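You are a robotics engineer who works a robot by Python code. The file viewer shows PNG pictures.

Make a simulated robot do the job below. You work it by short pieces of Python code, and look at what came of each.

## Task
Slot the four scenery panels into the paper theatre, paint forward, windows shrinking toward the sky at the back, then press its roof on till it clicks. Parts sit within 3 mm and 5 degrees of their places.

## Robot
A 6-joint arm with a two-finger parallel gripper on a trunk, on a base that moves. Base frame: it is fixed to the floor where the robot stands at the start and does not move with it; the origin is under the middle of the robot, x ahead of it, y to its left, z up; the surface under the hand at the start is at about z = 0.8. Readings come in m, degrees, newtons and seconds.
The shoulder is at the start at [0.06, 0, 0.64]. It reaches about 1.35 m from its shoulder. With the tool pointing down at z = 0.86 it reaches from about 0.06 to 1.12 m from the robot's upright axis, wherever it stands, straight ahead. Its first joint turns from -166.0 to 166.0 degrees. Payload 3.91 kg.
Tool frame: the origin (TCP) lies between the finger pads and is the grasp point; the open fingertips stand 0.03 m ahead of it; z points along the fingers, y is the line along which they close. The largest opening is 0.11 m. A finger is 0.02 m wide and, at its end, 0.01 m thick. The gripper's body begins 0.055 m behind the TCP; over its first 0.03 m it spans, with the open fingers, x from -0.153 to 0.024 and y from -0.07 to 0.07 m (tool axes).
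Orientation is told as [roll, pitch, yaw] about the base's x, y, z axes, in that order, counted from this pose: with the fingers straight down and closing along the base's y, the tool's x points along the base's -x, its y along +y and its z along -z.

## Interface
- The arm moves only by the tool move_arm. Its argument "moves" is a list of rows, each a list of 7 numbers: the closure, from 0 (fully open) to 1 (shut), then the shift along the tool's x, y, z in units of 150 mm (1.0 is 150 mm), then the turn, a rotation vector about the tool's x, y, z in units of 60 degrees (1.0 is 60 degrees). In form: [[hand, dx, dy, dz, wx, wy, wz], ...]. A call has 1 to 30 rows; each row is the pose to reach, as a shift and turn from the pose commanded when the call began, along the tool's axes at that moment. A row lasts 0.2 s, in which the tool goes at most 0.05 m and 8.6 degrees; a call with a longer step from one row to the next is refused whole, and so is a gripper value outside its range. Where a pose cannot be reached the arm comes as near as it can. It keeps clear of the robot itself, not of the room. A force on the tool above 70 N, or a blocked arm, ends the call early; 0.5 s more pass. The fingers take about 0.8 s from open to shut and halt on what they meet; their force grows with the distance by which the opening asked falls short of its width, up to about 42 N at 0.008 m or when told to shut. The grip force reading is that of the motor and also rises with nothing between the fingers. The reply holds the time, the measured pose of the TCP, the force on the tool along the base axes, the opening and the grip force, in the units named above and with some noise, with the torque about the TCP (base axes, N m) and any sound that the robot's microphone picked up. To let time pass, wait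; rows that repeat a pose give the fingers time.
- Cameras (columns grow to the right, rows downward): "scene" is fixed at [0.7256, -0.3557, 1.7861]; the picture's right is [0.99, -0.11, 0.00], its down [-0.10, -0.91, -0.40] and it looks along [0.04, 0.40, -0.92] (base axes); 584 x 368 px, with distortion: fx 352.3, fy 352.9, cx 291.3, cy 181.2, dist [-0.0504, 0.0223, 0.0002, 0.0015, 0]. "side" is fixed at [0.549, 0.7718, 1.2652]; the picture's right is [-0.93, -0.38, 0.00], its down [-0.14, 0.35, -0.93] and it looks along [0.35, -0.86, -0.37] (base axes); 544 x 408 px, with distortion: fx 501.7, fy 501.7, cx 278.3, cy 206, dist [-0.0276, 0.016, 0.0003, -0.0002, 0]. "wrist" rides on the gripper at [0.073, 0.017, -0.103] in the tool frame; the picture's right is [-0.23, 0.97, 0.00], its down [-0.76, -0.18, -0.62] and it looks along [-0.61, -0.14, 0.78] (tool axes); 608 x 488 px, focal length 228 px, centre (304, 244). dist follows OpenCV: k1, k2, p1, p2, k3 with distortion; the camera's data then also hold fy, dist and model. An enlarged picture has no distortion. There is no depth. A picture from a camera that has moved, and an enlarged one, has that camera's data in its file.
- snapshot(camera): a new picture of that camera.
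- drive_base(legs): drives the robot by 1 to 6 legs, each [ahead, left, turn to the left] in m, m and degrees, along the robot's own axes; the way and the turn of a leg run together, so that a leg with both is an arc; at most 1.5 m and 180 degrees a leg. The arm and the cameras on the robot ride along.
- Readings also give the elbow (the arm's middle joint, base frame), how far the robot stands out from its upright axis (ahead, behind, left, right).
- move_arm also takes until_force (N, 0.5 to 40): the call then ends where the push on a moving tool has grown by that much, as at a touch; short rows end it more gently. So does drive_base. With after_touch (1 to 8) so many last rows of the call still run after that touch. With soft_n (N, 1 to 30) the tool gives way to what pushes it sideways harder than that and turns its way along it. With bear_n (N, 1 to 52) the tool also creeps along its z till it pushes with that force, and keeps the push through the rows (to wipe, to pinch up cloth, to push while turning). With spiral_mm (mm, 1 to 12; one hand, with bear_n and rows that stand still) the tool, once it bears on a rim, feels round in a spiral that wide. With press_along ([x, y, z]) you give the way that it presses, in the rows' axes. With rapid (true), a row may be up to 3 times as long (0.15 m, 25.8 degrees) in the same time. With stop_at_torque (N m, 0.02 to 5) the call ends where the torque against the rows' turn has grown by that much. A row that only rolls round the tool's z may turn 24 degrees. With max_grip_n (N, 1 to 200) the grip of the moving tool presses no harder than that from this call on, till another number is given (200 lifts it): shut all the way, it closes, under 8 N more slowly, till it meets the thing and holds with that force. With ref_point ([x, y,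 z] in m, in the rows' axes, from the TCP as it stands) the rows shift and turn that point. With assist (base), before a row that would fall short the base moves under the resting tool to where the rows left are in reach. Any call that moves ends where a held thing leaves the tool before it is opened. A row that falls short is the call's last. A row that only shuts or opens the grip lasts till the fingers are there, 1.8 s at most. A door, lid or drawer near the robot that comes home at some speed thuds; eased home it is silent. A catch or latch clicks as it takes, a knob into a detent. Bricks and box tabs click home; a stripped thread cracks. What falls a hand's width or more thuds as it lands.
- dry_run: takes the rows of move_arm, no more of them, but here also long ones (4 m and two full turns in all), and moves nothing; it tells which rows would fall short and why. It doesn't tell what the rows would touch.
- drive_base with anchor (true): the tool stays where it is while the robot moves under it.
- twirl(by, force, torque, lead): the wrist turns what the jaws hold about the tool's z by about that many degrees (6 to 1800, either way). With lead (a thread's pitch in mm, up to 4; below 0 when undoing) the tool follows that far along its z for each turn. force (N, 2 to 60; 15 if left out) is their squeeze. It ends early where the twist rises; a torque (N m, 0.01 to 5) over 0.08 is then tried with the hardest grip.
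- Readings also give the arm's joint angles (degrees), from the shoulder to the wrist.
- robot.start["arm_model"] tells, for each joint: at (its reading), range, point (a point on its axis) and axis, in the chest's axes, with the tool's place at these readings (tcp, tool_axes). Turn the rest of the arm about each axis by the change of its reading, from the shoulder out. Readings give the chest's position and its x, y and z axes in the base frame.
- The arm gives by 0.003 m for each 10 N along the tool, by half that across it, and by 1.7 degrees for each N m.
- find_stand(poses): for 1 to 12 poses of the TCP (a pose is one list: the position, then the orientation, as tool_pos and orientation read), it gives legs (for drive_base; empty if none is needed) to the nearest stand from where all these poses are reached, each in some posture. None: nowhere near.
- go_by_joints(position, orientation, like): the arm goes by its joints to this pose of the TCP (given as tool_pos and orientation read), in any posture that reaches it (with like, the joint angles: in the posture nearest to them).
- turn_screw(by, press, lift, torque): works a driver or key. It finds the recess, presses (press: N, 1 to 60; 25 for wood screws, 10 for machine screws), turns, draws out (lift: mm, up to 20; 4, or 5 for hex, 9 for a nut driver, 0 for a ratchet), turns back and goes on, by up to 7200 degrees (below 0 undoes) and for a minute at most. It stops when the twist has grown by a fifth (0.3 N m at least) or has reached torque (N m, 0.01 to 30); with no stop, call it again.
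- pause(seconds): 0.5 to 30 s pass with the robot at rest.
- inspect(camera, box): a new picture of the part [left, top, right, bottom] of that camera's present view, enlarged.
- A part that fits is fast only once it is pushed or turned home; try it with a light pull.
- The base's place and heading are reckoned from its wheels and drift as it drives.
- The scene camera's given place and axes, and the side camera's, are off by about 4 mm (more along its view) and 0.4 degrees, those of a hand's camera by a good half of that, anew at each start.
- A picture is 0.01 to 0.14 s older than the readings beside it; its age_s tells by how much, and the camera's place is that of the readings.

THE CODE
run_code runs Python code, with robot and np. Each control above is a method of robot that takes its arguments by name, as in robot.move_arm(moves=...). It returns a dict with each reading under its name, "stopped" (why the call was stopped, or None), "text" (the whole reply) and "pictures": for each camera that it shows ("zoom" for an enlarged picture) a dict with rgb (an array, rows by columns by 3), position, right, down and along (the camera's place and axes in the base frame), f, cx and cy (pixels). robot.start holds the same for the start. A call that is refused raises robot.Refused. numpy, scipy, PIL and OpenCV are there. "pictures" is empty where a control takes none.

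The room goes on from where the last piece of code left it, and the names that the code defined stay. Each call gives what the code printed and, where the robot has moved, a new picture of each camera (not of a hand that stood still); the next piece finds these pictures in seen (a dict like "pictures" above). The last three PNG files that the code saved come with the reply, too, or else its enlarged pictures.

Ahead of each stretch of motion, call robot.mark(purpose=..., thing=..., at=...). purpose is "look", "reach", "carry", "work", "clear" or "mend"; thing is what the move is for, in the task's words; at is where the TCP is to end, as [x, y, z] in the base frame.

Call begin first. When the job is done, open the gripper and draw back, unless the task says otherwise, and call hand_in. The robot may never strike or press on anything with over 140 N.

Request:
begin()

```text
The code runs in /workdir/runs/start0.
time: 0.0
tool_pos: [0.562, 0.1596, 1.0921]
orientation: [-0.1, 0.1, 0.0]
wrist_force: [0.2, 0.3, 0.5]
moment: [0.0, 0.01, 0.06]
finger_gap: 0.1099
finger_force: 0.1
joint angles: [-17.7, -6.6, 0.0, 94.6, 0.0, 91.9, 17.7]
elbow: [0.0402, -0.0078, 1.2327]
robot x, y, heading: [0.0007, -0.0035, -0.0]
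stands out: [0.717, 0.305, 0.305, 0.305]
chest position: [0.0612, 0.0001, 0.6394]
chest axes: [[1.0, 0.0, -0.0024], [0.0, 1.0, -0.0005], [0.0024, 0.0005, 1.0]]
at 0 s; pictures: scene, wrist, side
```

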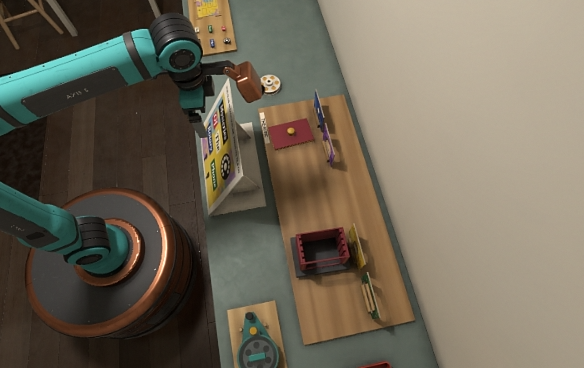

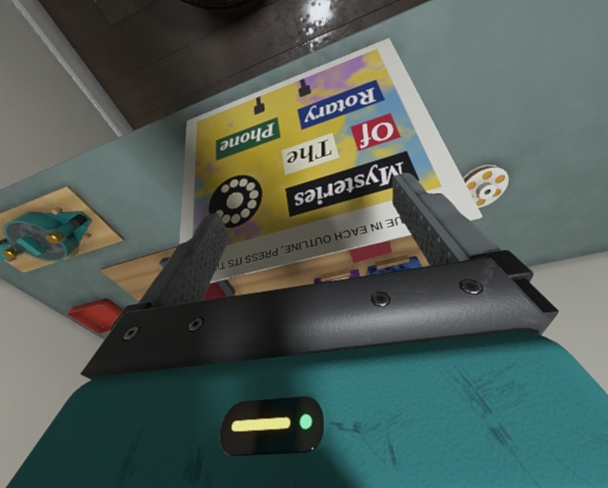

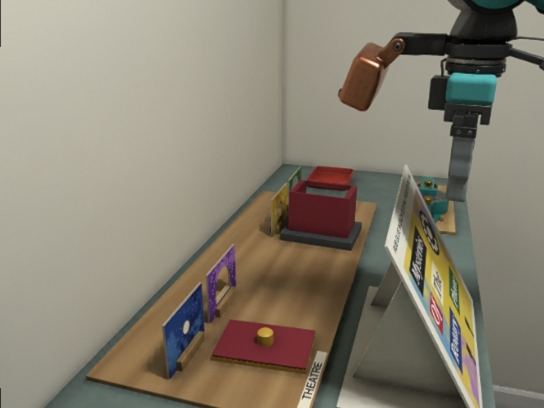

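```python
import numpy as np, cv2
from PIL import Image
print(robot.start.keys())
print(robot.start['arm_model'])
for k,v in robot.start['pictures'].items():
    print(k,{a:b for a,b in v.items() if a!='rgb'})
z1=robot.inspect(camera='scene',box=[280,205,400,335])
z2=robot.inspect(camera='scene',box=[250,80,360,180])
z3=robot.inspect(camera='side',box=[255,155,375,260])
print(z1['text'])
for z in (z1,z2,z3):
    v=z['pictures']['zoom'];print(v['rgb'].shape,{a:b for a,b in v.items() if a!='rgb'})
```

```text
dict_keys(['stopped', 'text', 'time', 'tool_pos', 'orientation', 'wrist_force', 'moment', 'finger_gap', 'finger_force', 'joint angles', 'elbow', 'robot x, y, heading', 'stands out', 'chest position', 'chest axes', 'pictures', 'arm_model'])
{'at': [-17.71, -6.59, 0.0, 94.62, -0.02, 91.89, 17.72], 'range': [[-164.0, 164.0], [-84.0, 118.0], [0.0, 0.0], [2.0, 147.0], [-164.0, 164.0], [-115.0, 115.0], [-172.0, 172.0]], 'point': [[-0.0012, -0.0002, -0.1493], [-0.0015, -0.0003, 0.0007], [-0.0214, -0.0066, 0.1773], [-0.024, -0.0073, 0.5948], [0.1411, 0.0454, 0.6475], [0.4953, 0.1586, 0.6611], [0.4955, 0.1586, 0.5911]], 'axis': [[0.0024, 0.0005, -1.0], [-0.3042, 0.9526, -0.0003], [0.0, 0.0, 0.0], [-0.3042, 0.9526, -0.0003], [0.9519, 0.3041, 0.0368], [-0.3042, 0.9526, -0.0007], [0.0039, 0.0005, -1.0]], 'slides': [False, False, False, False, False, False, False], 'tcp': [0.4961, 0.1587, 0.4561], 'tool_axes': [[-1.0, 0.0001, -0.0039], [0.0001, 1.0, 0.0005], [0.0039, 0.0005, -1.0]]}
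scene {'position': array([ 0.7256, -0.3557,  1.7861]), 'right': array([ 0.9944, -0.1061,  0.    ]), 'down': array([-0.0972, -0.9108, -0.4012]), 'along': array([ 0.0426,  0.399 , -0.916 ]), 'f': 352.3, 'cx': 291.3, 'cy': 181.2, 'fy': 352.9, 'dist': array([-0.0504,  0.0223,  0.0002,  0.0015,  0.    ]), 'model': 'radial', 'age_s': 0.034}
wrist {'position': array([0.4882, 0.1756, 1.1936]), 'right': array([ 2.282e-01,  9.736e-01, -1.000e-04]), 'down': array([ 0.7618, -0.1784,  0.6228]), 'along': array([ 0.6064, -0.1422, -0.7823]), 'f': 228.3, 'cx': 304.0, 'cy': 244.0, 'age_s': 0.045}
side {'position': array([0.549 , 0.7718, 1.2652]), 'right': array([-0.9269, -0.3752,  0.    ]), 'down': array([-0.14  ,  0.3459, -0.9278]), 'along': array([ 0.3481, -0.86  , -0.3731]), 'f': 501.7, 'cx': 278.3, 'cy': 206.0, 'fy': 501.7, 'dist': array([-0.0276,  0.016 ,  0.0003, -0.0002,  0.    ]), 'model': 'radial', 'age_s': 0.04}
2.83 times; it has an f, cx and cy of its own
(372, 584, 3) {'position': array([ 0.7256, -0.3557,  1.7861]), 'right': array([ 0.9944, -0.1061,  0.    ]), 'down': array([-0.0972, -0.9108, -0.4012]), 'along': array([ 0.0426,  0.399 , -0.916 ]), 'f': 996.6, 'cx': 152.9, 'cy': -67.2, 'age_s': 0.034}
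(372, 584, 3) {'position': array([ 0.7256, -0.3557,  1.7861]), 'right': array([ 0.9944, -0.1061,  0.    ]), 'down': array([-0.0972, -0.9108, -0.4012]), 'along': array([ 0.0426,  0.399 , -0.916 ]), 'f': 1306.1, 'cx': 241.0, 'cy': 376.5, 'age_s': 0.034}
(410, 544, 3) {'position': array([0.549 , 0.7718, 1.2652]), 'right': array([-0.9269, -0.3752,  0.    ]), 'down': array([-0.14  ,  0.3459, -0.9278]), 'along': array([ 0.3481, -0.86  , -0.3731]), 'f': 1953.8, 'cx': 128.7, 'cy': 198.9, 'age_s': 0.04}
at 0 s; pictures: 002_zoom.png, 003_zoom.png, 004_zoom.png
```

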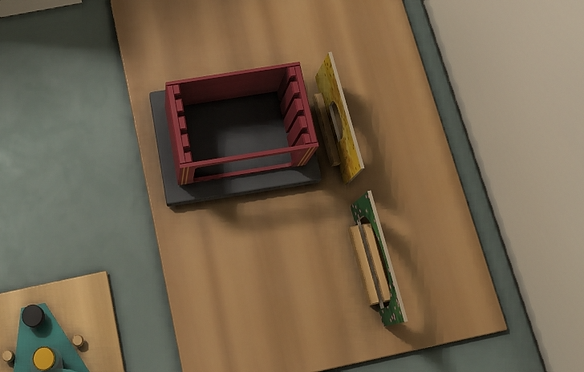

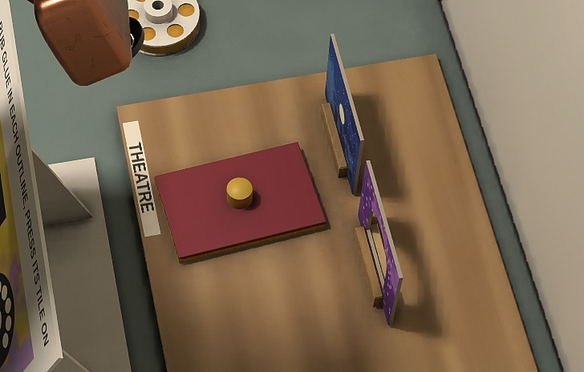

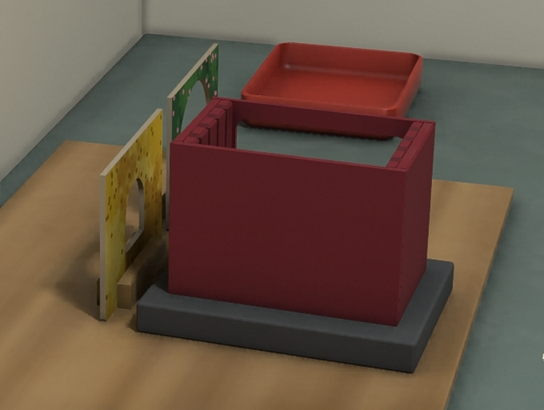

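```python
import os
P={}
def zoom(name,cam,cx,cy,k=6,up=2):
    W,H={'scene':(584,368),'side':(544,408),'wrist':(608,488)}[cam]
    w,h=W/k,H/k
    r=robot.inspect(camera=cam,box=[int(round(cx-w/2)),int(round(cy-h/2)),int(round(cx+w/2)),int(round(cy+h/2))])
    v=r['pictures']['zoom'];P[name]=v
    im=Image.fromarray(v['rgb']);im=im.resize((im.width*up,im.height*up),Image.BICUBIC);im.save(name+'.png')
    print(name,r['text'].split('\n')[0],v['rgb'].shape,v['f'],v['cx'],v['cy'])
    return v
zoom('sc_th','scene',324,251)
zoom('si_th','side',320,213)
zoom('sc_ye','scene',358,246)
print(os.getcwd())
```

```text
sc_th 5.93 times; it has an f, cx and cy of its own (372, 584, 3) 2089.2 97.0 -229.0
si_th 6.02 times; it has an f, cx and cy of its own (410, 544, 3) 3020.8 20.6 162.5
sc_ye 5.92 times; it has an f, cx and cy of its own (372, 584, 3) 2083.9 -104.9 -198.7
/workdir/runs/start0
at 0 s; pictures: sc_th.png, si_th.png, sc_ye.png
```

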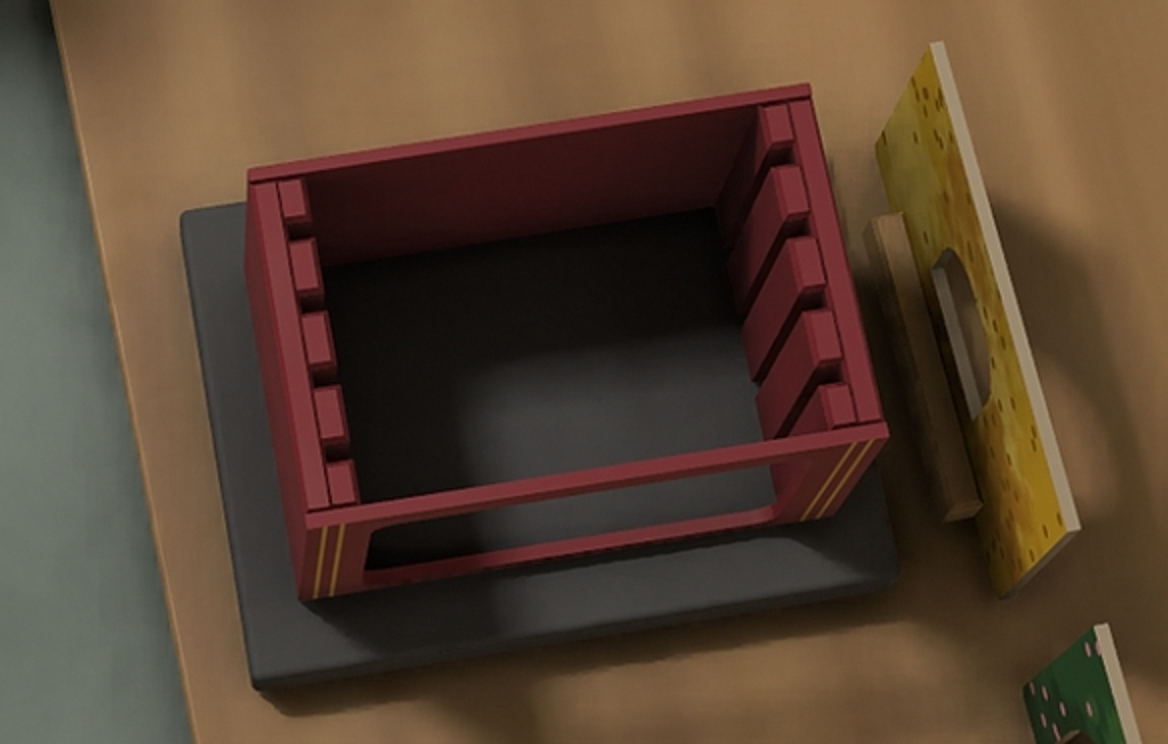

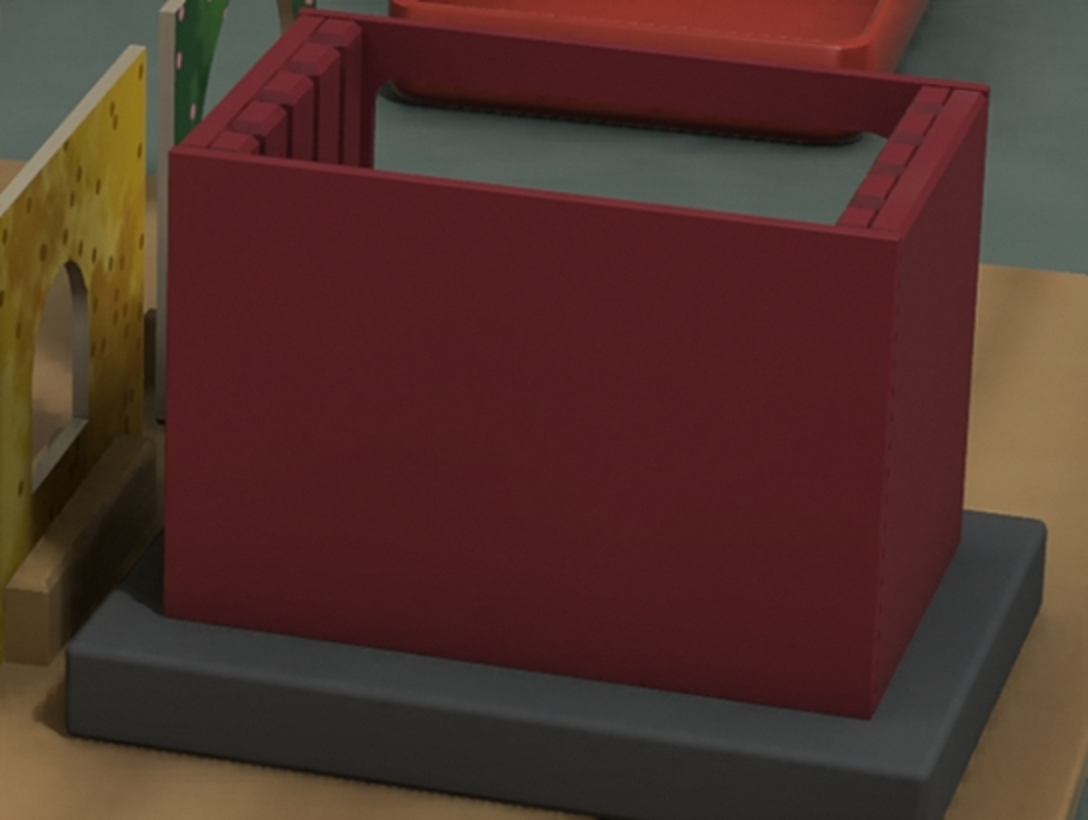

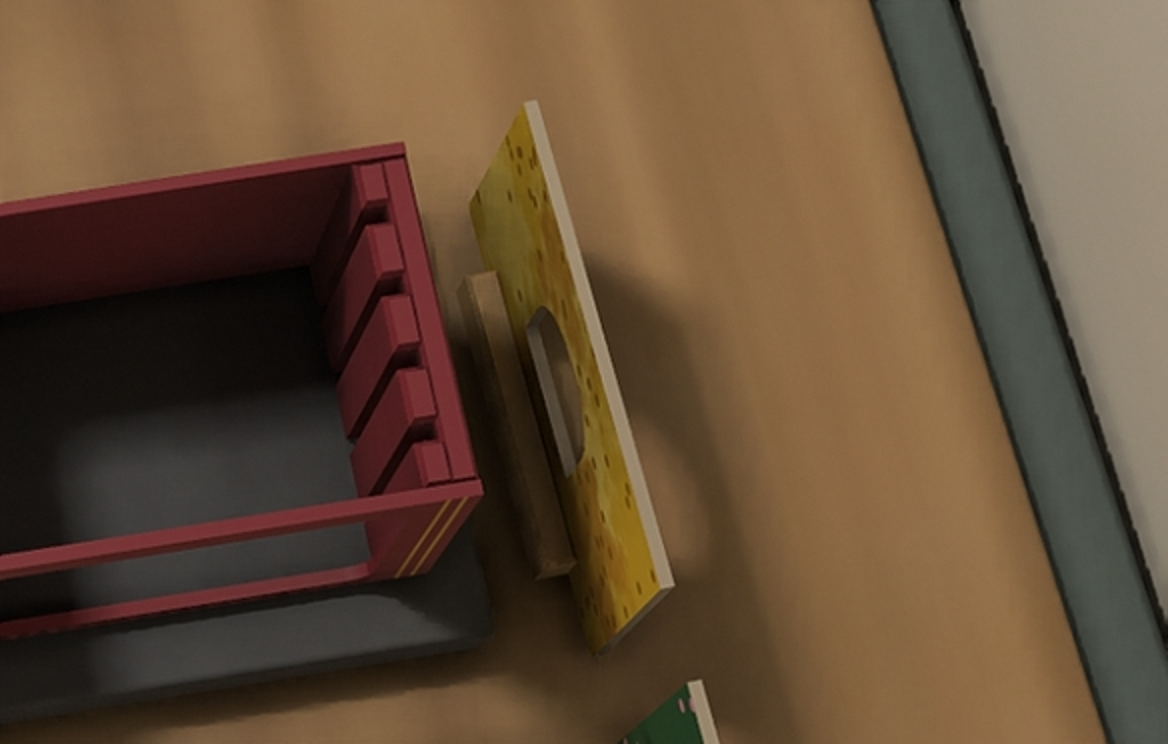

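```python
zoom('sc_gr','scene',371,296)
zoom('si_ye','side',288,203)
zoom('si_pu','side',222,282,k=4.8)
```

```text
sc_gr 5.87 times; it has an f, cx and cy of its own (372, 584, 3) 2066.7 -180.1 -492.0
si_ye 6.02 times; it has an f, cx and cy of its own (410, 544, 3) 3020.8 213.5 222.6
si_pu 4.76 times; it has an f, cx and cy of its own (410, 544, 3) 2387.0 540.4 -157.6
at 0 s; pictures: sc_gr.png, si_ye.png, si_pu.png
```

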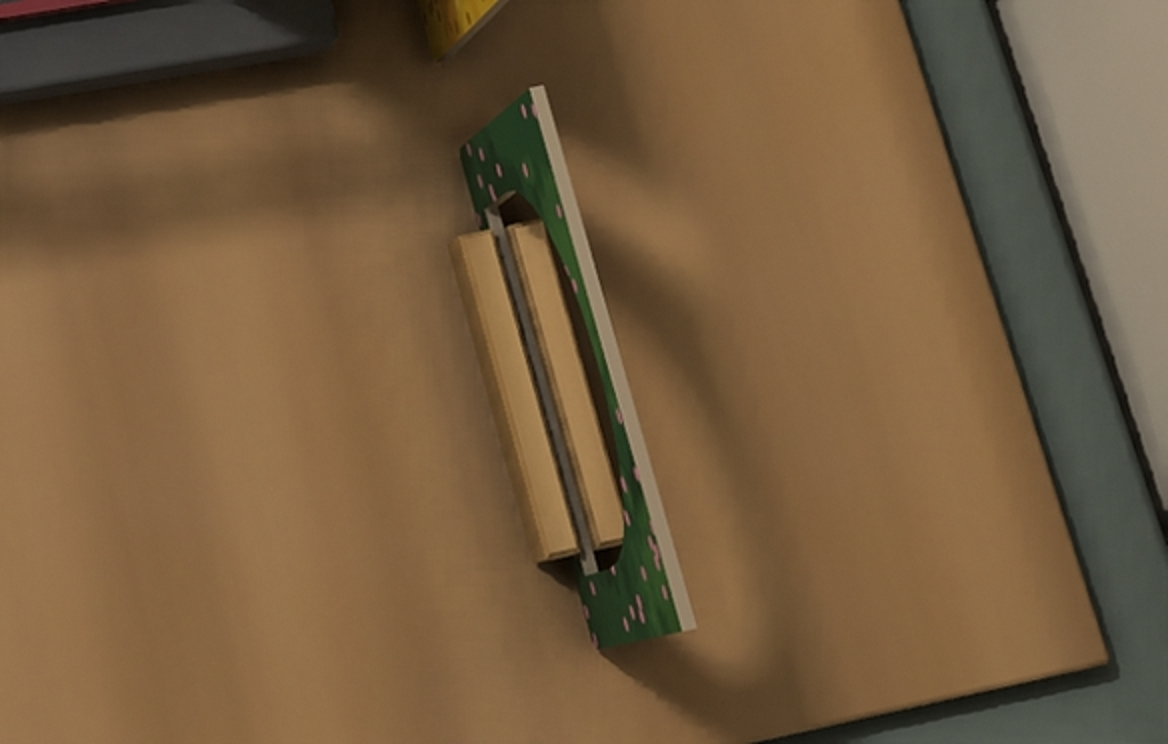

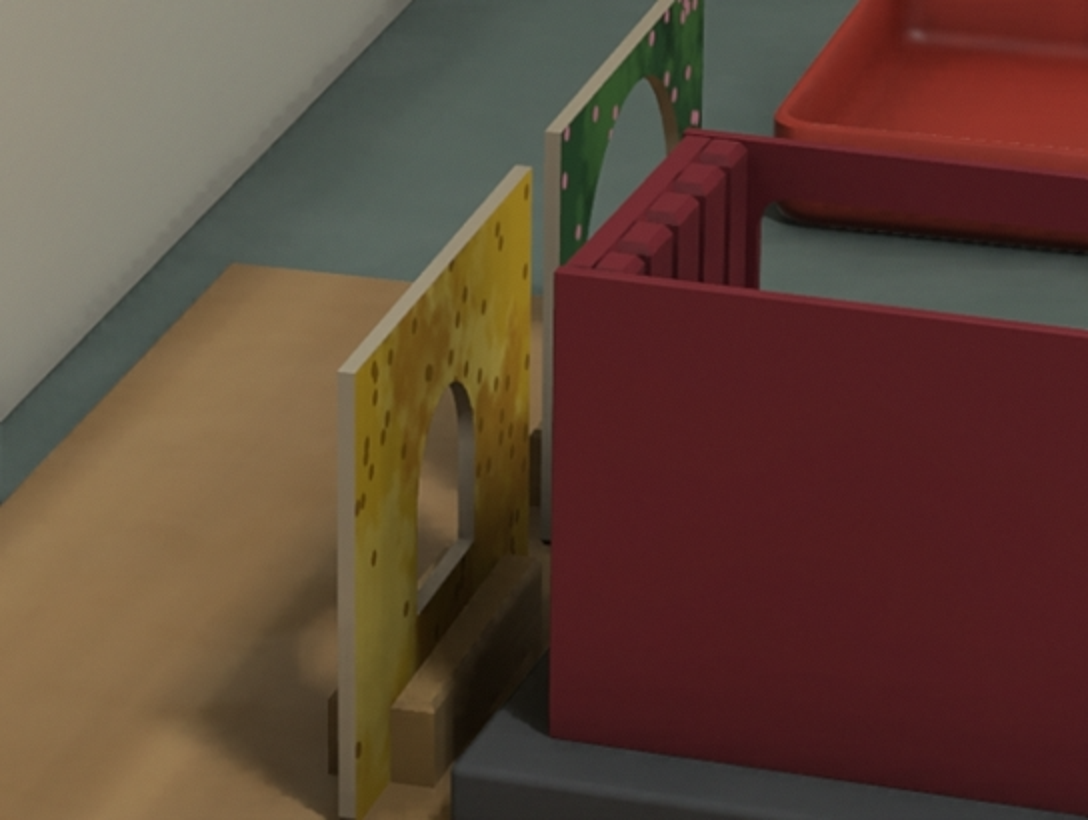

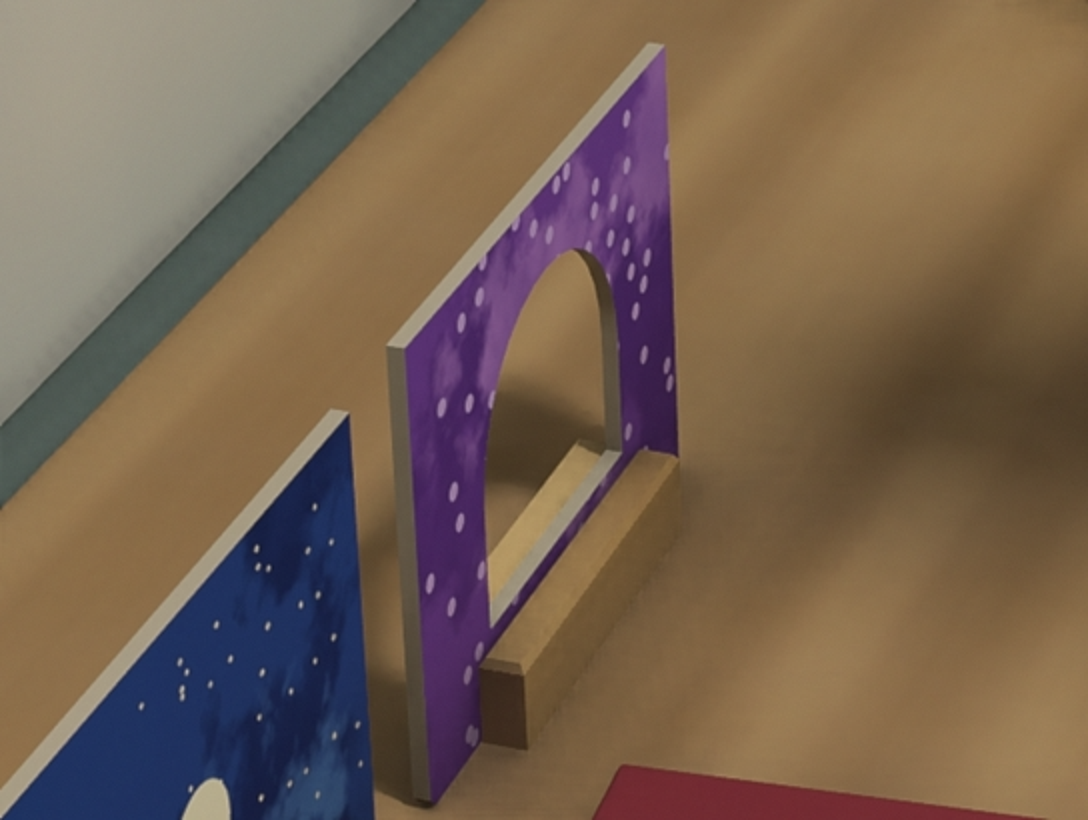

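```python
zoom('si_bl','side',186,331,k=4)
zoom('sc_bl','scene',321,111)
zoom('sc_pu','scene',329,146)
```

```text
si_bl 3.98 times; it has an f, cx and cy of its own (410, 544, 3) 1995.1 640.5 -294.2
sc_bl 5.93 times; it has an f, cx and cy of its own (372, 584, 3) 2089.2 114.9 603.5
sc_pu 5.94 times; it has an f, cx and cy of its own (372, 584, 3) 2091.0 67.4 395.4
at 0 s; pictures: si_bl.png, sc_bl.png, sc_pu.png
```

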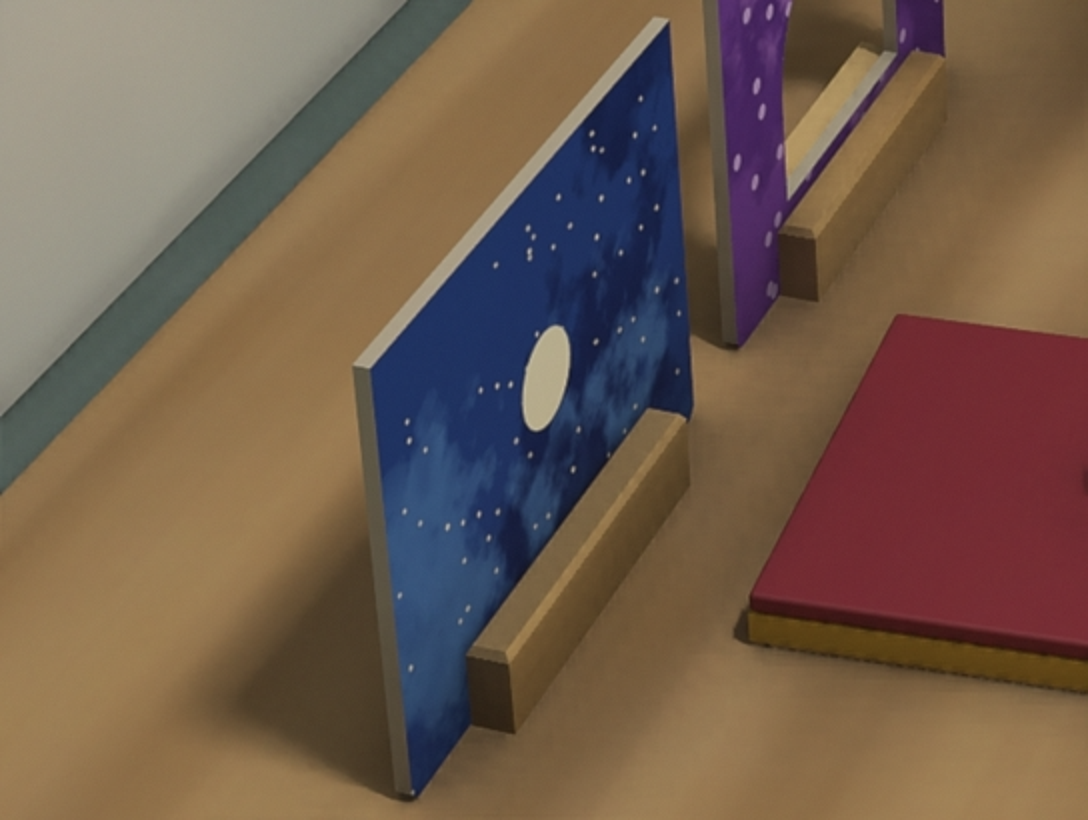

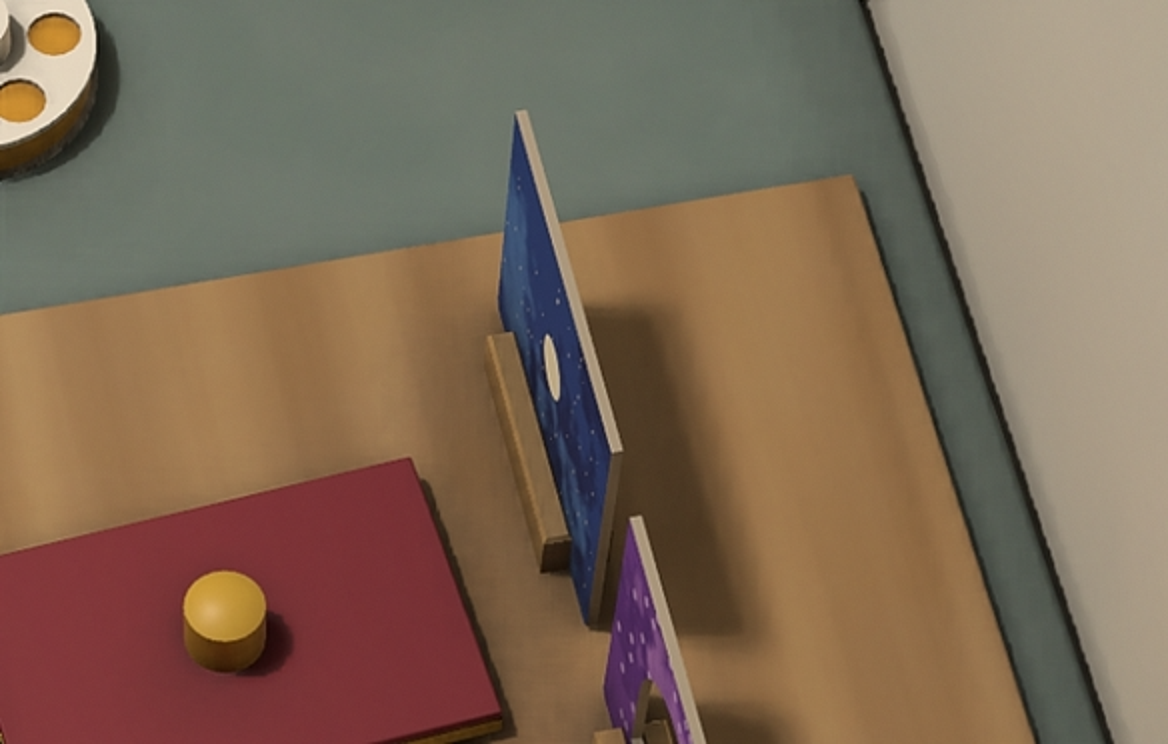

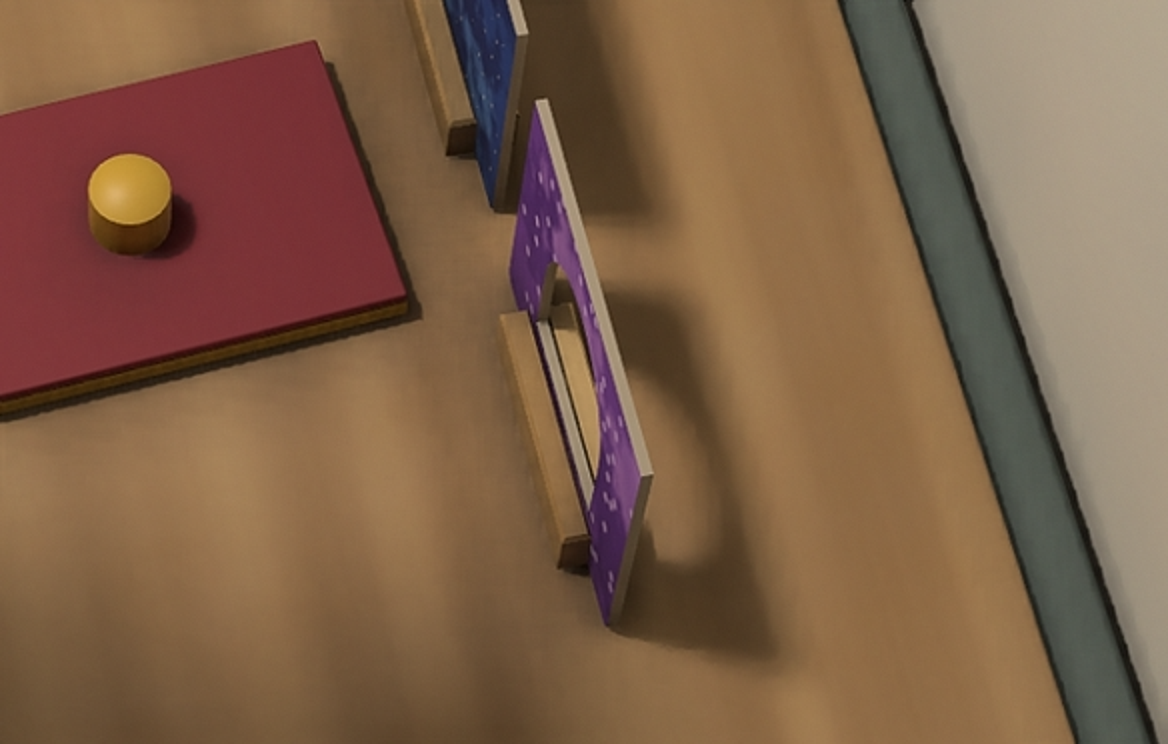

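```python
zoom('si_ro','side',264,345,k=4.6)
zoom('sc_ro','scene',291,134)
```

```text
si_ro 4.60 times; it has an f, cx and cy of its own (410, 544, 3) 2305.4 337.9 -435.6
sc_ro 5.94 times; it has an f, cx and cy of its own (372, 584, 3) 2092.9 293.9 466.9
at 0 s; pictures: si_ro.png, sc_ro.png
```

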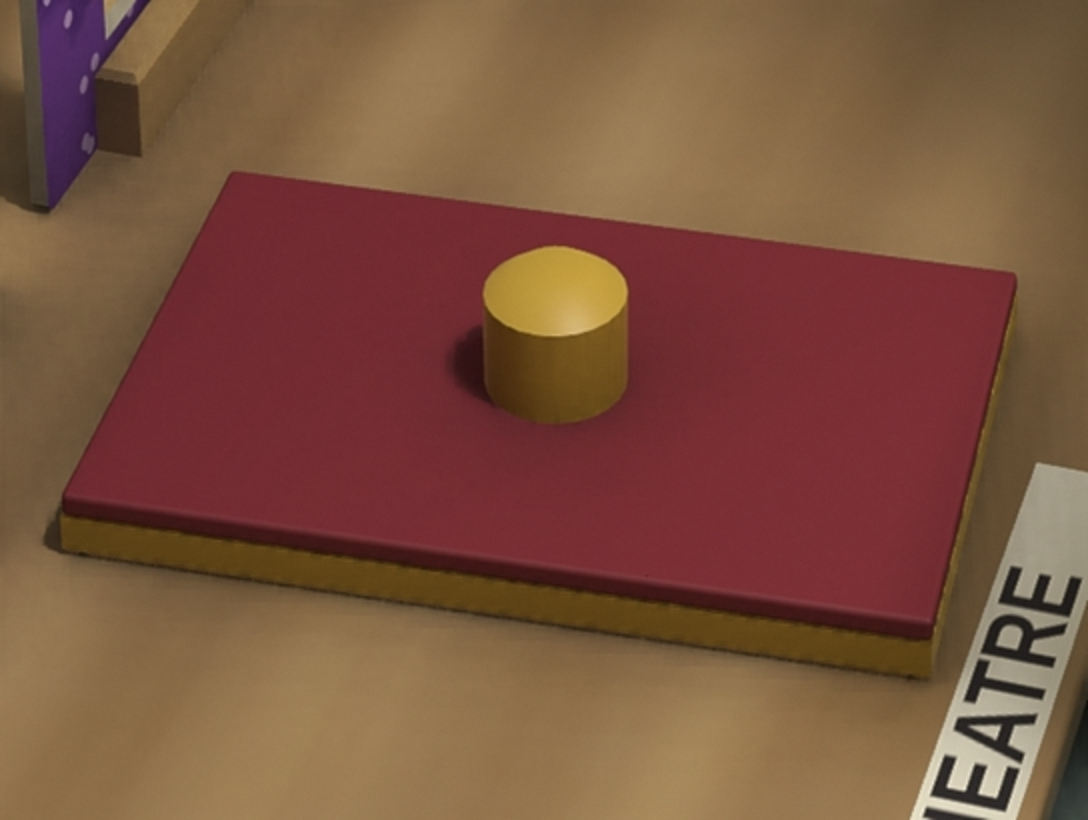

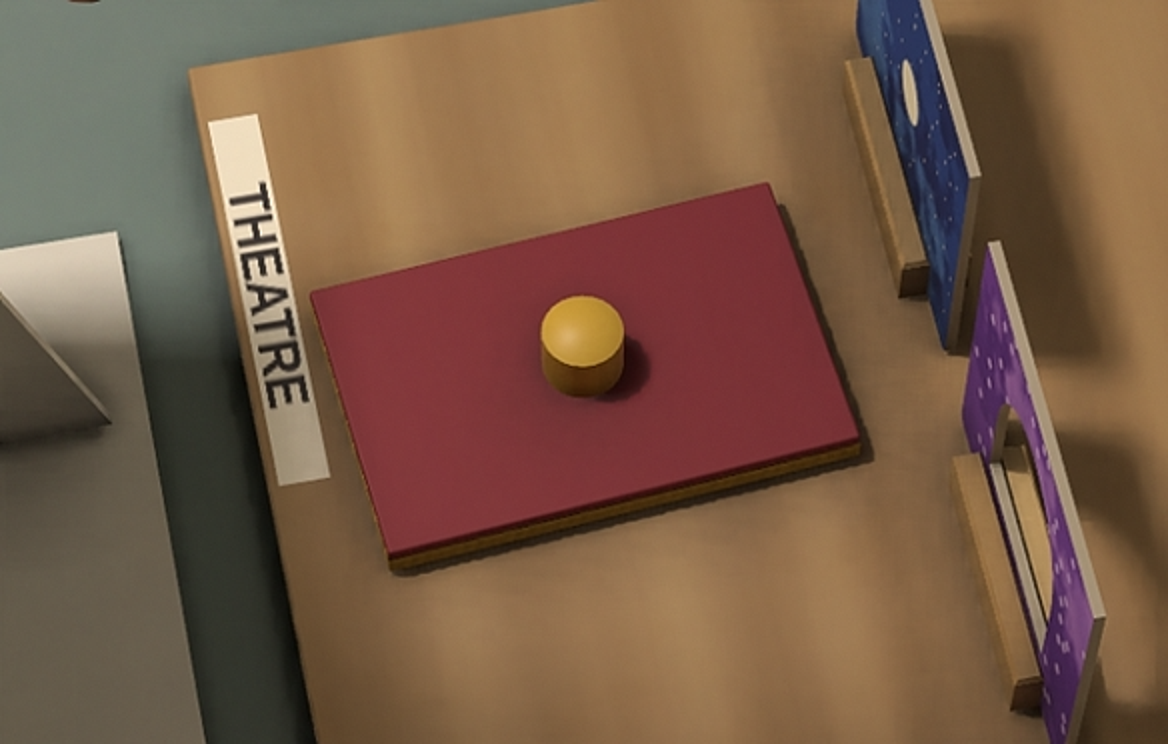

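```python
np.set_printoptions(precision=4,suppress=True,linewidth=160)
def ray(v,u,w,up=2):
    d=v['along']+v['right']*(u/up-v['cx'])/v['f']+v['down']*(w/up-v['cy'])/v['f']
    return np.array(v['position']),d/np.linalg.norm(d)
def tri(*obs):
    A=np.zeros((3,3));b=np.zeros(3);R=[]
    for n,u,w in obs:
        o,d=ray(P[n],u,w);M=np.eye(3)-np.outer(d,d);A+=M;b+=M@o;R.append((o,M))
    p=np.linalg.solve(A,b)
    return p,[round(float(np.linalg.norm(M@(p-o))*1000),1) for o,M in R]
OBS={
'th_mp':[('sc_th',248,169),('si_th',897,239)],
'th_pp':[('sc_th',809,84),('si_th',170,152)],
'th_pm':[('sc_th',888,435),('si_th',303,9)],
'th_mm':[('sc_th',307,528),('si_th',989,86)],
'thb_mm':[('sc_th',300,601),('si_th',961,541)],
'ye_p':[('sc_ye',531,101),('si_ye',347,373)],
'ye_m':[('sc_ye',668,586.5),('si_ye',524,167)],
'gr_p':[('sc_gr',537,86),('si_ye',553.5,132)],
'pu_p':[('sc_pu',541,100),('si_pu',396,348)],
'pu_m':[('sc_pu',646.5,475),('si_pu',656.5,44)],
'bl_p':[('sc_bl',520.5,111),('si_bl',362.5,367)],
'bl_m':[('sc_bl',617,451),('si_bl',660.5,18)],
'blb_p':[('sc_bl',498,308),('si_bl',413,796)],
'pub_p':[('sc_pu',509,275),('si_pu',431,803)],
'ro_mp':[('sc_ro',310,292),('si_ro',934,625)],
'ro_pp':[('sc_ro',768,182),('si_ro',63,496)],
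'ro_pm':[('sc_ro',860,437),('si_ro',232,171)],
'ro_mm':[('sc_ro',388,555),('si_ro',1017,273)],
'knob':[('sc_ro',582.5,331),('si_ro',555.5,293)],
'board_pm':[('sc_gr',1108,661),('si_ye',233,264)],
}
for k,o in OBS.items(): print(k,*tri(*o))
zoom('si_sign','side',430,230,k=2.5)
zoom('sc_sign','scene',222,130,k=2)
zoom('si_grip','side',440,110,k=2)
```

```text
th_mp [ 0.7621 -0.1227  0.9145] [0.0, 0.0]
th_pp [ 0.8849 -0.1167  0.9144] [0.5, 0.5]
th_pm [ 0.8887 -0.1932  0.9149] [0.5, 0.5]
th_mm [ 0.7658 -0.1995  0.9148] [0.1, 0.1]
thb_mm [ 0.7661 -0.2001  0.8288] [0.1, 0.1]
ye_p [ 0.918  -0.105   0.8957] [0.5, 0.5]
ye_m [ 0.9278 -0.2132  0.8961] [0.5, 0.5]
gr_p [ 0.9296 -0.2332  0.8964] [0.5, 0.5]
pu_p [0.8895 0.211  0.8937] [0.9, 0.9]
pu_m [0.8992 0.1024 0.8947] [0.9, 0.9]
bl_p [0.8779 0.3397 0.8928] [1.1, 1.1]
bl_m [0.8878 0.231  0.8938] [1.1, 1.1]
blb_p [0.8771 0.3386 0.8078] [1.5, 1.5]
pub_p [0.8884 0.2103 0.8097] [1.1, 1.1]
ro_mp [0.7156 0.2622 0.8183] [0.4, 0.4]
ro_pp [0.8442 0.2844 0.8186] [0.8, 0.8]
ro_pm [0.8585 0.2015 0.8194] [0.7, 0.7]
ro_mm [0.7299 0.179  0.8192] [0.0, 0.0]
knob [0.7872 0.2319 0.8353] [0.3, 0.3]
board_pm [ 1.0502 -0.3565  0.8112] [0.9, 0.9]
si_sign 2.47 times; it has an f, cx and cy of its own (410, 544, 3) 1241.0 -105.7 144.9
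sc_sign 1.96 times; it has an f, cx and cy of its own (372, 584, 3) 690.2 432.4 288.8
Traceback (most recent call last):
  File "code6", line 36, in <module>
    zoom('si_grip','side',440,110,k=2)
    ~~~~^^^^^^^^^^^^^^^^^^^^^^^^^^^^^^
  File "code2", line 6, in zoom
    r=robot.inspect(camera=cam,box=[int(round(cx-w/2)),int(round(cy-h/2)),int(round(cx+w/2)),int(round(cy+h/2))])
Refused: 576 is not a number from 0 to 544
at 0 s; pictures: si_sign.png, sc_sign.png
```

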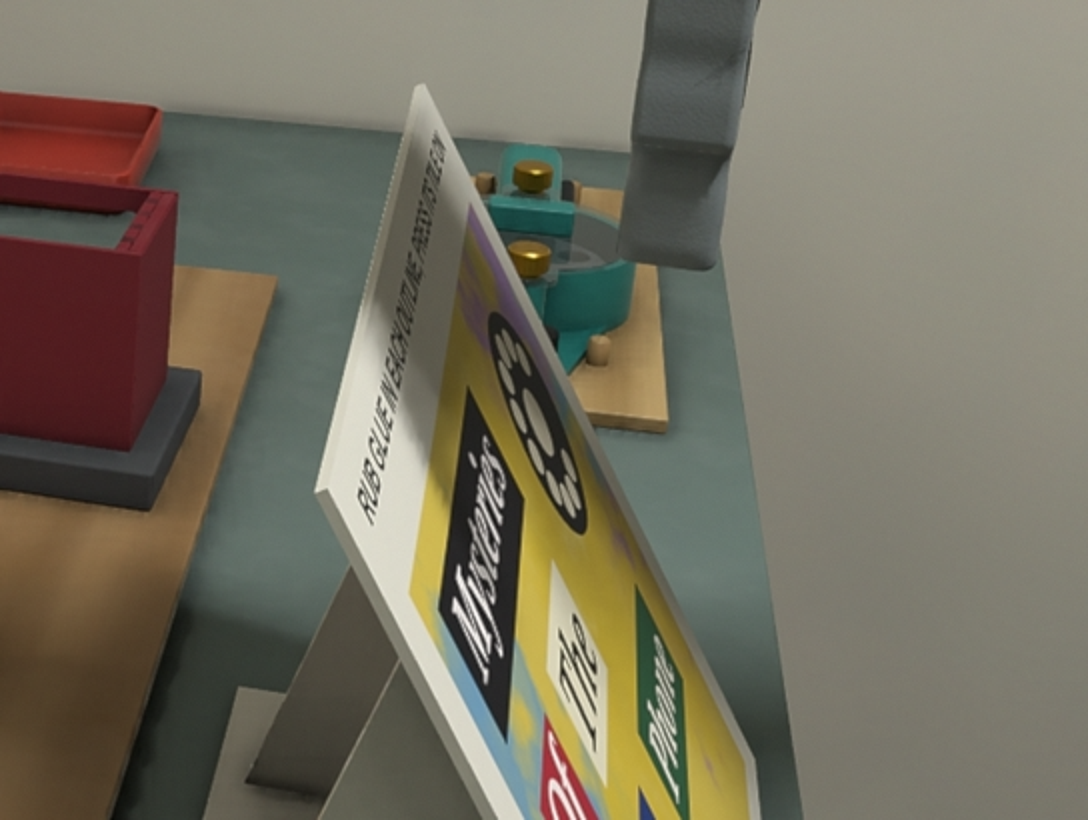

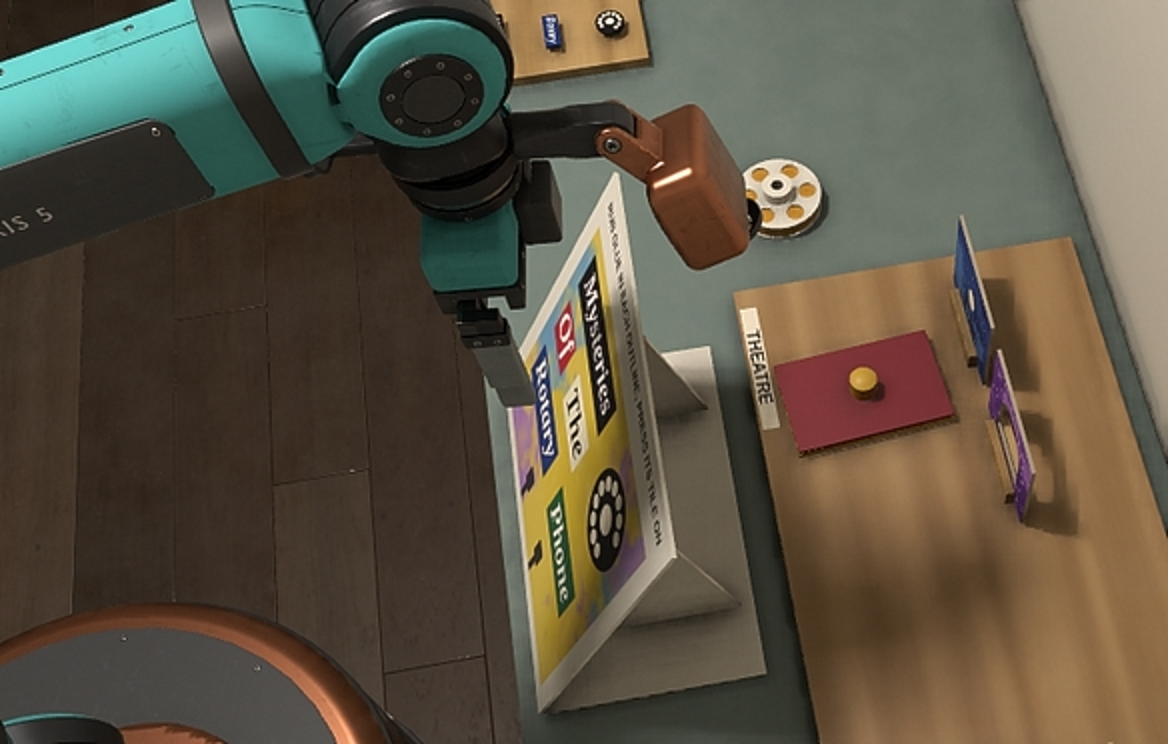

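```python
def zoom(name,cam,cx,cy,k=6,up=2):
    W,H={'scene':(584,368),'side':(544,408),'wrist':(608,488)}[cam]
    w,h=int(round(W/k)),int(round(H/k))
    l=int(np.clip(round(cx-w/2),0,W-w));t=int(np.clip(round(cy-h/2),0,H-h))
    r=robot.inspect(camera=cam,box=[l,t,l+w,t+h])
    v=r['pictures']['zoom'];P[name]=v
    im=Image.fromarray(v['rgb']);im=im.resize((im.width*up,im.height*up),Image.BICUBIC);im.save(name+'.png')
    print(name,v['rgb'].shape,v['f'],v['cx'],v['cy'])
    return v
print(tri(('sc_sign',615,173),('si_sign',322,490)))
print(tri(('sc_sign',677,553),('si_sign',420,85)))
zoom('si_grip','side',440,110,k=2)
zoom('si_fing','side',460,170,k=6)
zoom('sc_fing','scene',196,125,k=6)
r=robot.inspect(camera='side',box=[0,0,100,100]);print(r.keys())
```

```text
(array([0.6219, 0.2929, 1.0301]), [0.7, 0.7])
(array([0.6482, 0.0003, 1.0325]), [2.0, 2.0])
si_grip (410, 544, 3) 993.9 12.3 396.8
si_fing (410, 544, 3) 2965.0 -803.6 418.6
sc_fing (372, 584, 3) 2083.9 858.3 524.0
dict_keys(['stopped', 'text', '4.03 times; it has an f, cx and cy of its own', 'pictures'])
at 0 s; pictures: si_grip.png, si_fing.png, sc_fing.png
```

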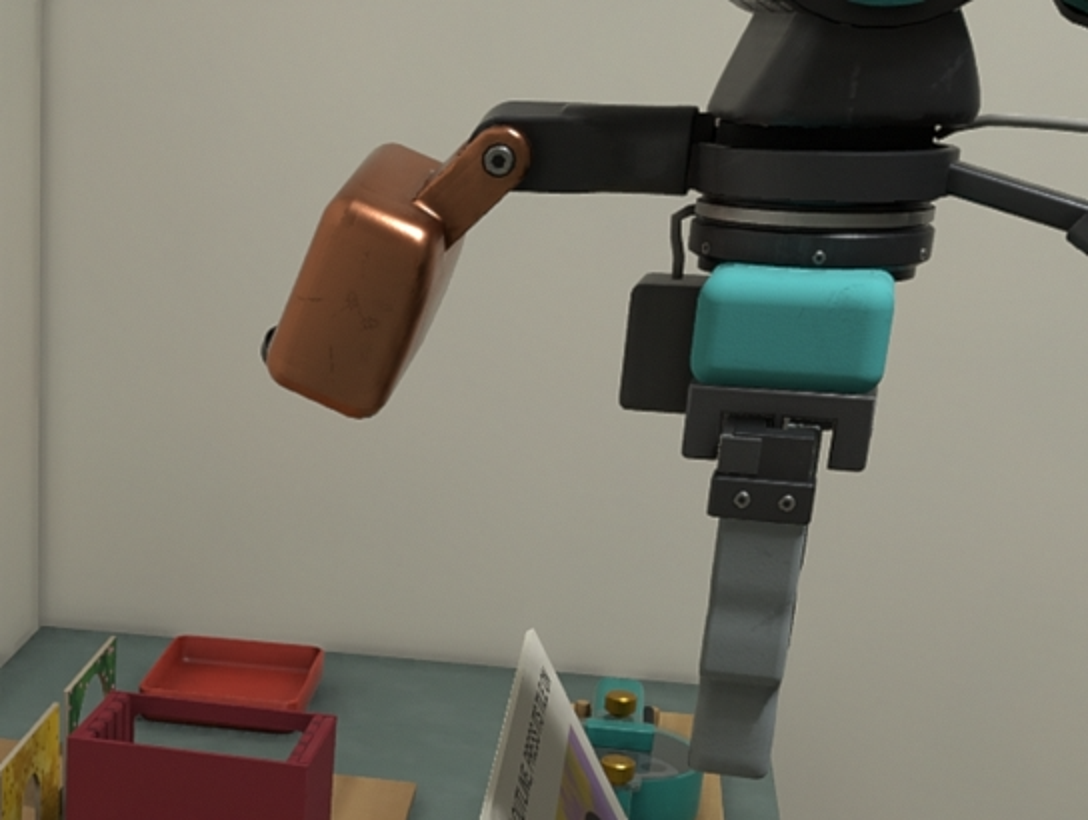

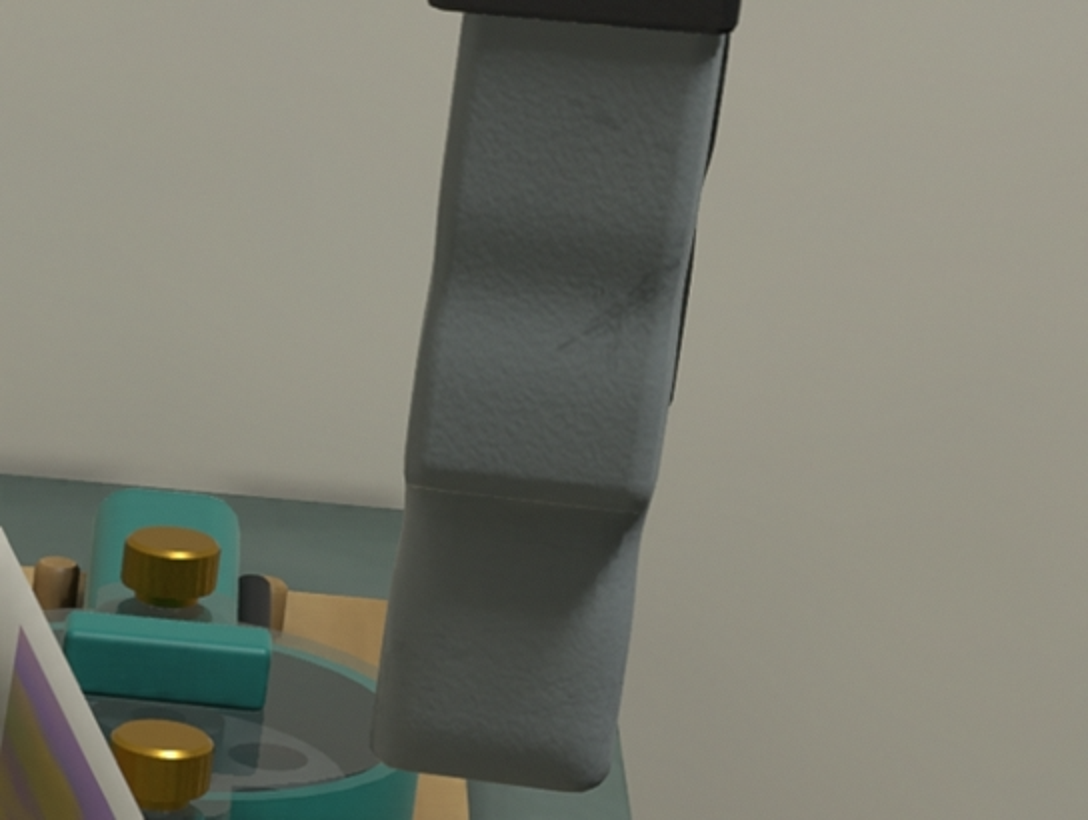

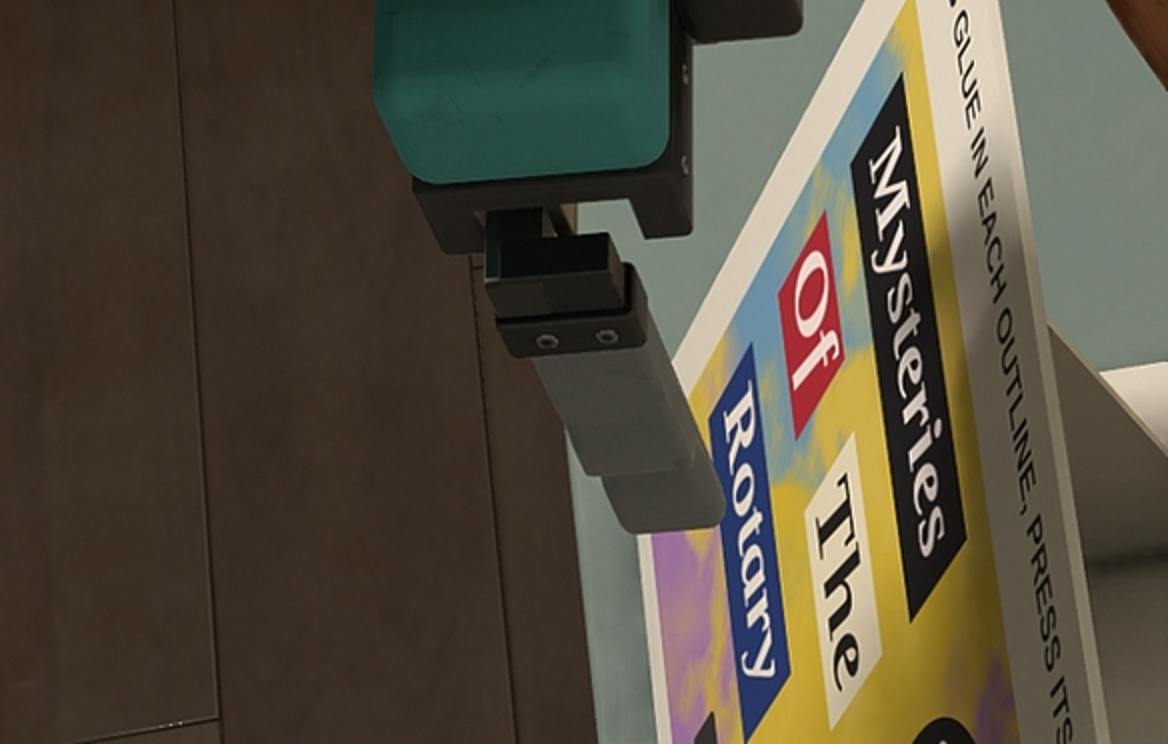

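```python
zoom('w0_L','wrist',190,255,k=4)
zoom('w0_R','wrist',440,225,k=4)
zoom('sc_arm','scene',100,95,k=2.5)
from scipy.spatial.transform import Rotation as Rot
from scipy.optimize import least_squares
AM=robot.start['arm_model']
R0=np.array([[-1,0,0],[0,1,0],[0,0,-1.]])
def Rof(o): return Rot.from_euler('xyz',o,degrees=True).as_matrix()@R0
def fk(q,ch=robot.start):
    R=np.eye(3);t=np.zeros(3);pts=[]
    for i in range(7):
        p=np.array(AM['point'][i]);a=np.array(AM['axis'][i])
        pts.append(R@p+t)
        if np.linalg.norm(a)>0.5:
            Ri=Rot.from_rotvec(a/np.linalg.norm(a)*np.radians(q[i]-AM['at'][i])).as_matrix()
            t=R@(p-Ri@p)+t;R=R@Ri
    C=np.array(ch['chest axes']).T;c=np.array(ch['chest position'])
    return C@(R@np.array(AM['tcp'])+t)+c, C@R@np.array(AM['tool_axes']).T,[C@p+c for p in pts]
def ik(p,o,ch=robot.start,q0=None):
    q0=np.array(AM['at'] if q0 is None else q0,float)
    def f(q):
        a,R,_=fk(q,ch);return np.r_[(a-p)*100,Rot.from_matrix(R@Rof(o).T).as_rotvec()*30,q[2]]
    s=least_squares(f,q0);return s.x,s.cost
print(fk(AM['at'])[:2])
S0,S1=np.array([0.6219,0.2929,1.031]),np.array([0.648,0.0,1.032])
def segd(a,b,c,d):
    s=np.linspace(0,1,200)[:,None];A=a+(b-a)*s;B=c+(d-c)*s
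    return np.linalg.norm(A[:,None]-B[None],axis=2).min()
for nm,p,o in [('bl',[.883,.285,.913],[0,0,-85]),('pu',[.894,.157,.913],[0,0,-85]),('roof',[.787,.232,.852],[0,0,10]),('th',[.825,-.16,.93],[0,0,3]),('gr',[.935,-.287,.913],[0,0,-85])]:
    q,c=ik(np.array(p),o);pts=fk(q)[2]
    print(nm,q.round(1),round(c,6),pts[3],pts[4],pts[5],'clear',segd(pts[4],pts[5],S0,S1))
```

```text
w0_L (488, 608, 3) 913.0 760.0 200.0
w0_R (488, 608, 3) 913.0 -240.0 320.0
sc_arm (372, 584, 3) 844.9 721.6 397.3
(array([0.5584, 0.159 , 1.0942]), array([[-1.    ,  0.0001,  0.0015],
       [ 0.0001,  1.    ,  0.    ],
       [-0.0015, -0.    , -1.    ]]))
bl [-19.1  28.4   0.   68.7   0.   82.9 104.1] 0.0 [0.3645 0.1054 1.1395] [0.5341 0.1642 1.1639] [0.883  0.2851 1.118 ] clear 0.11896067718132257
pu [-10.7  26.    0.   72.5   0.   81.5  95.7] 0.0 [0.3555 0.0556 1.1529] [0.5324 0.0889 1.1729] [0.894  0.1571 1.118 ] clear 0.12379836551895204
roof [-17.7  18.3  -0.   90.3   0.   71.3   7.7] 0.0 [0.279  0.0698 1.1883] [0.4512 0.1247 1.1761] [0.787 0.232 1.057] clear 0.07628220274406113
th [ 11.8  18.8   0.   81.3   0.   79.8 -14.8] 0.0 [ 0.2898 -0.0483  1.1862] [ 0.4665 -0.0852  1.2008] [ 0.825 -0.16   1.135] clear 0.18307904439384964
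gr [18.1 34.3  0.  59.1  0.  86.7 66.9] 0.0 [ 0.4133 -0.1161  1.1038] [ 0.582  -0.1714  1.1398] [ 0.935  -0.2869  1.118 ] clear 0.2123657745295217
at 0 s; pictures: w0_L.png, w0_R.png, sc_arm.png
```

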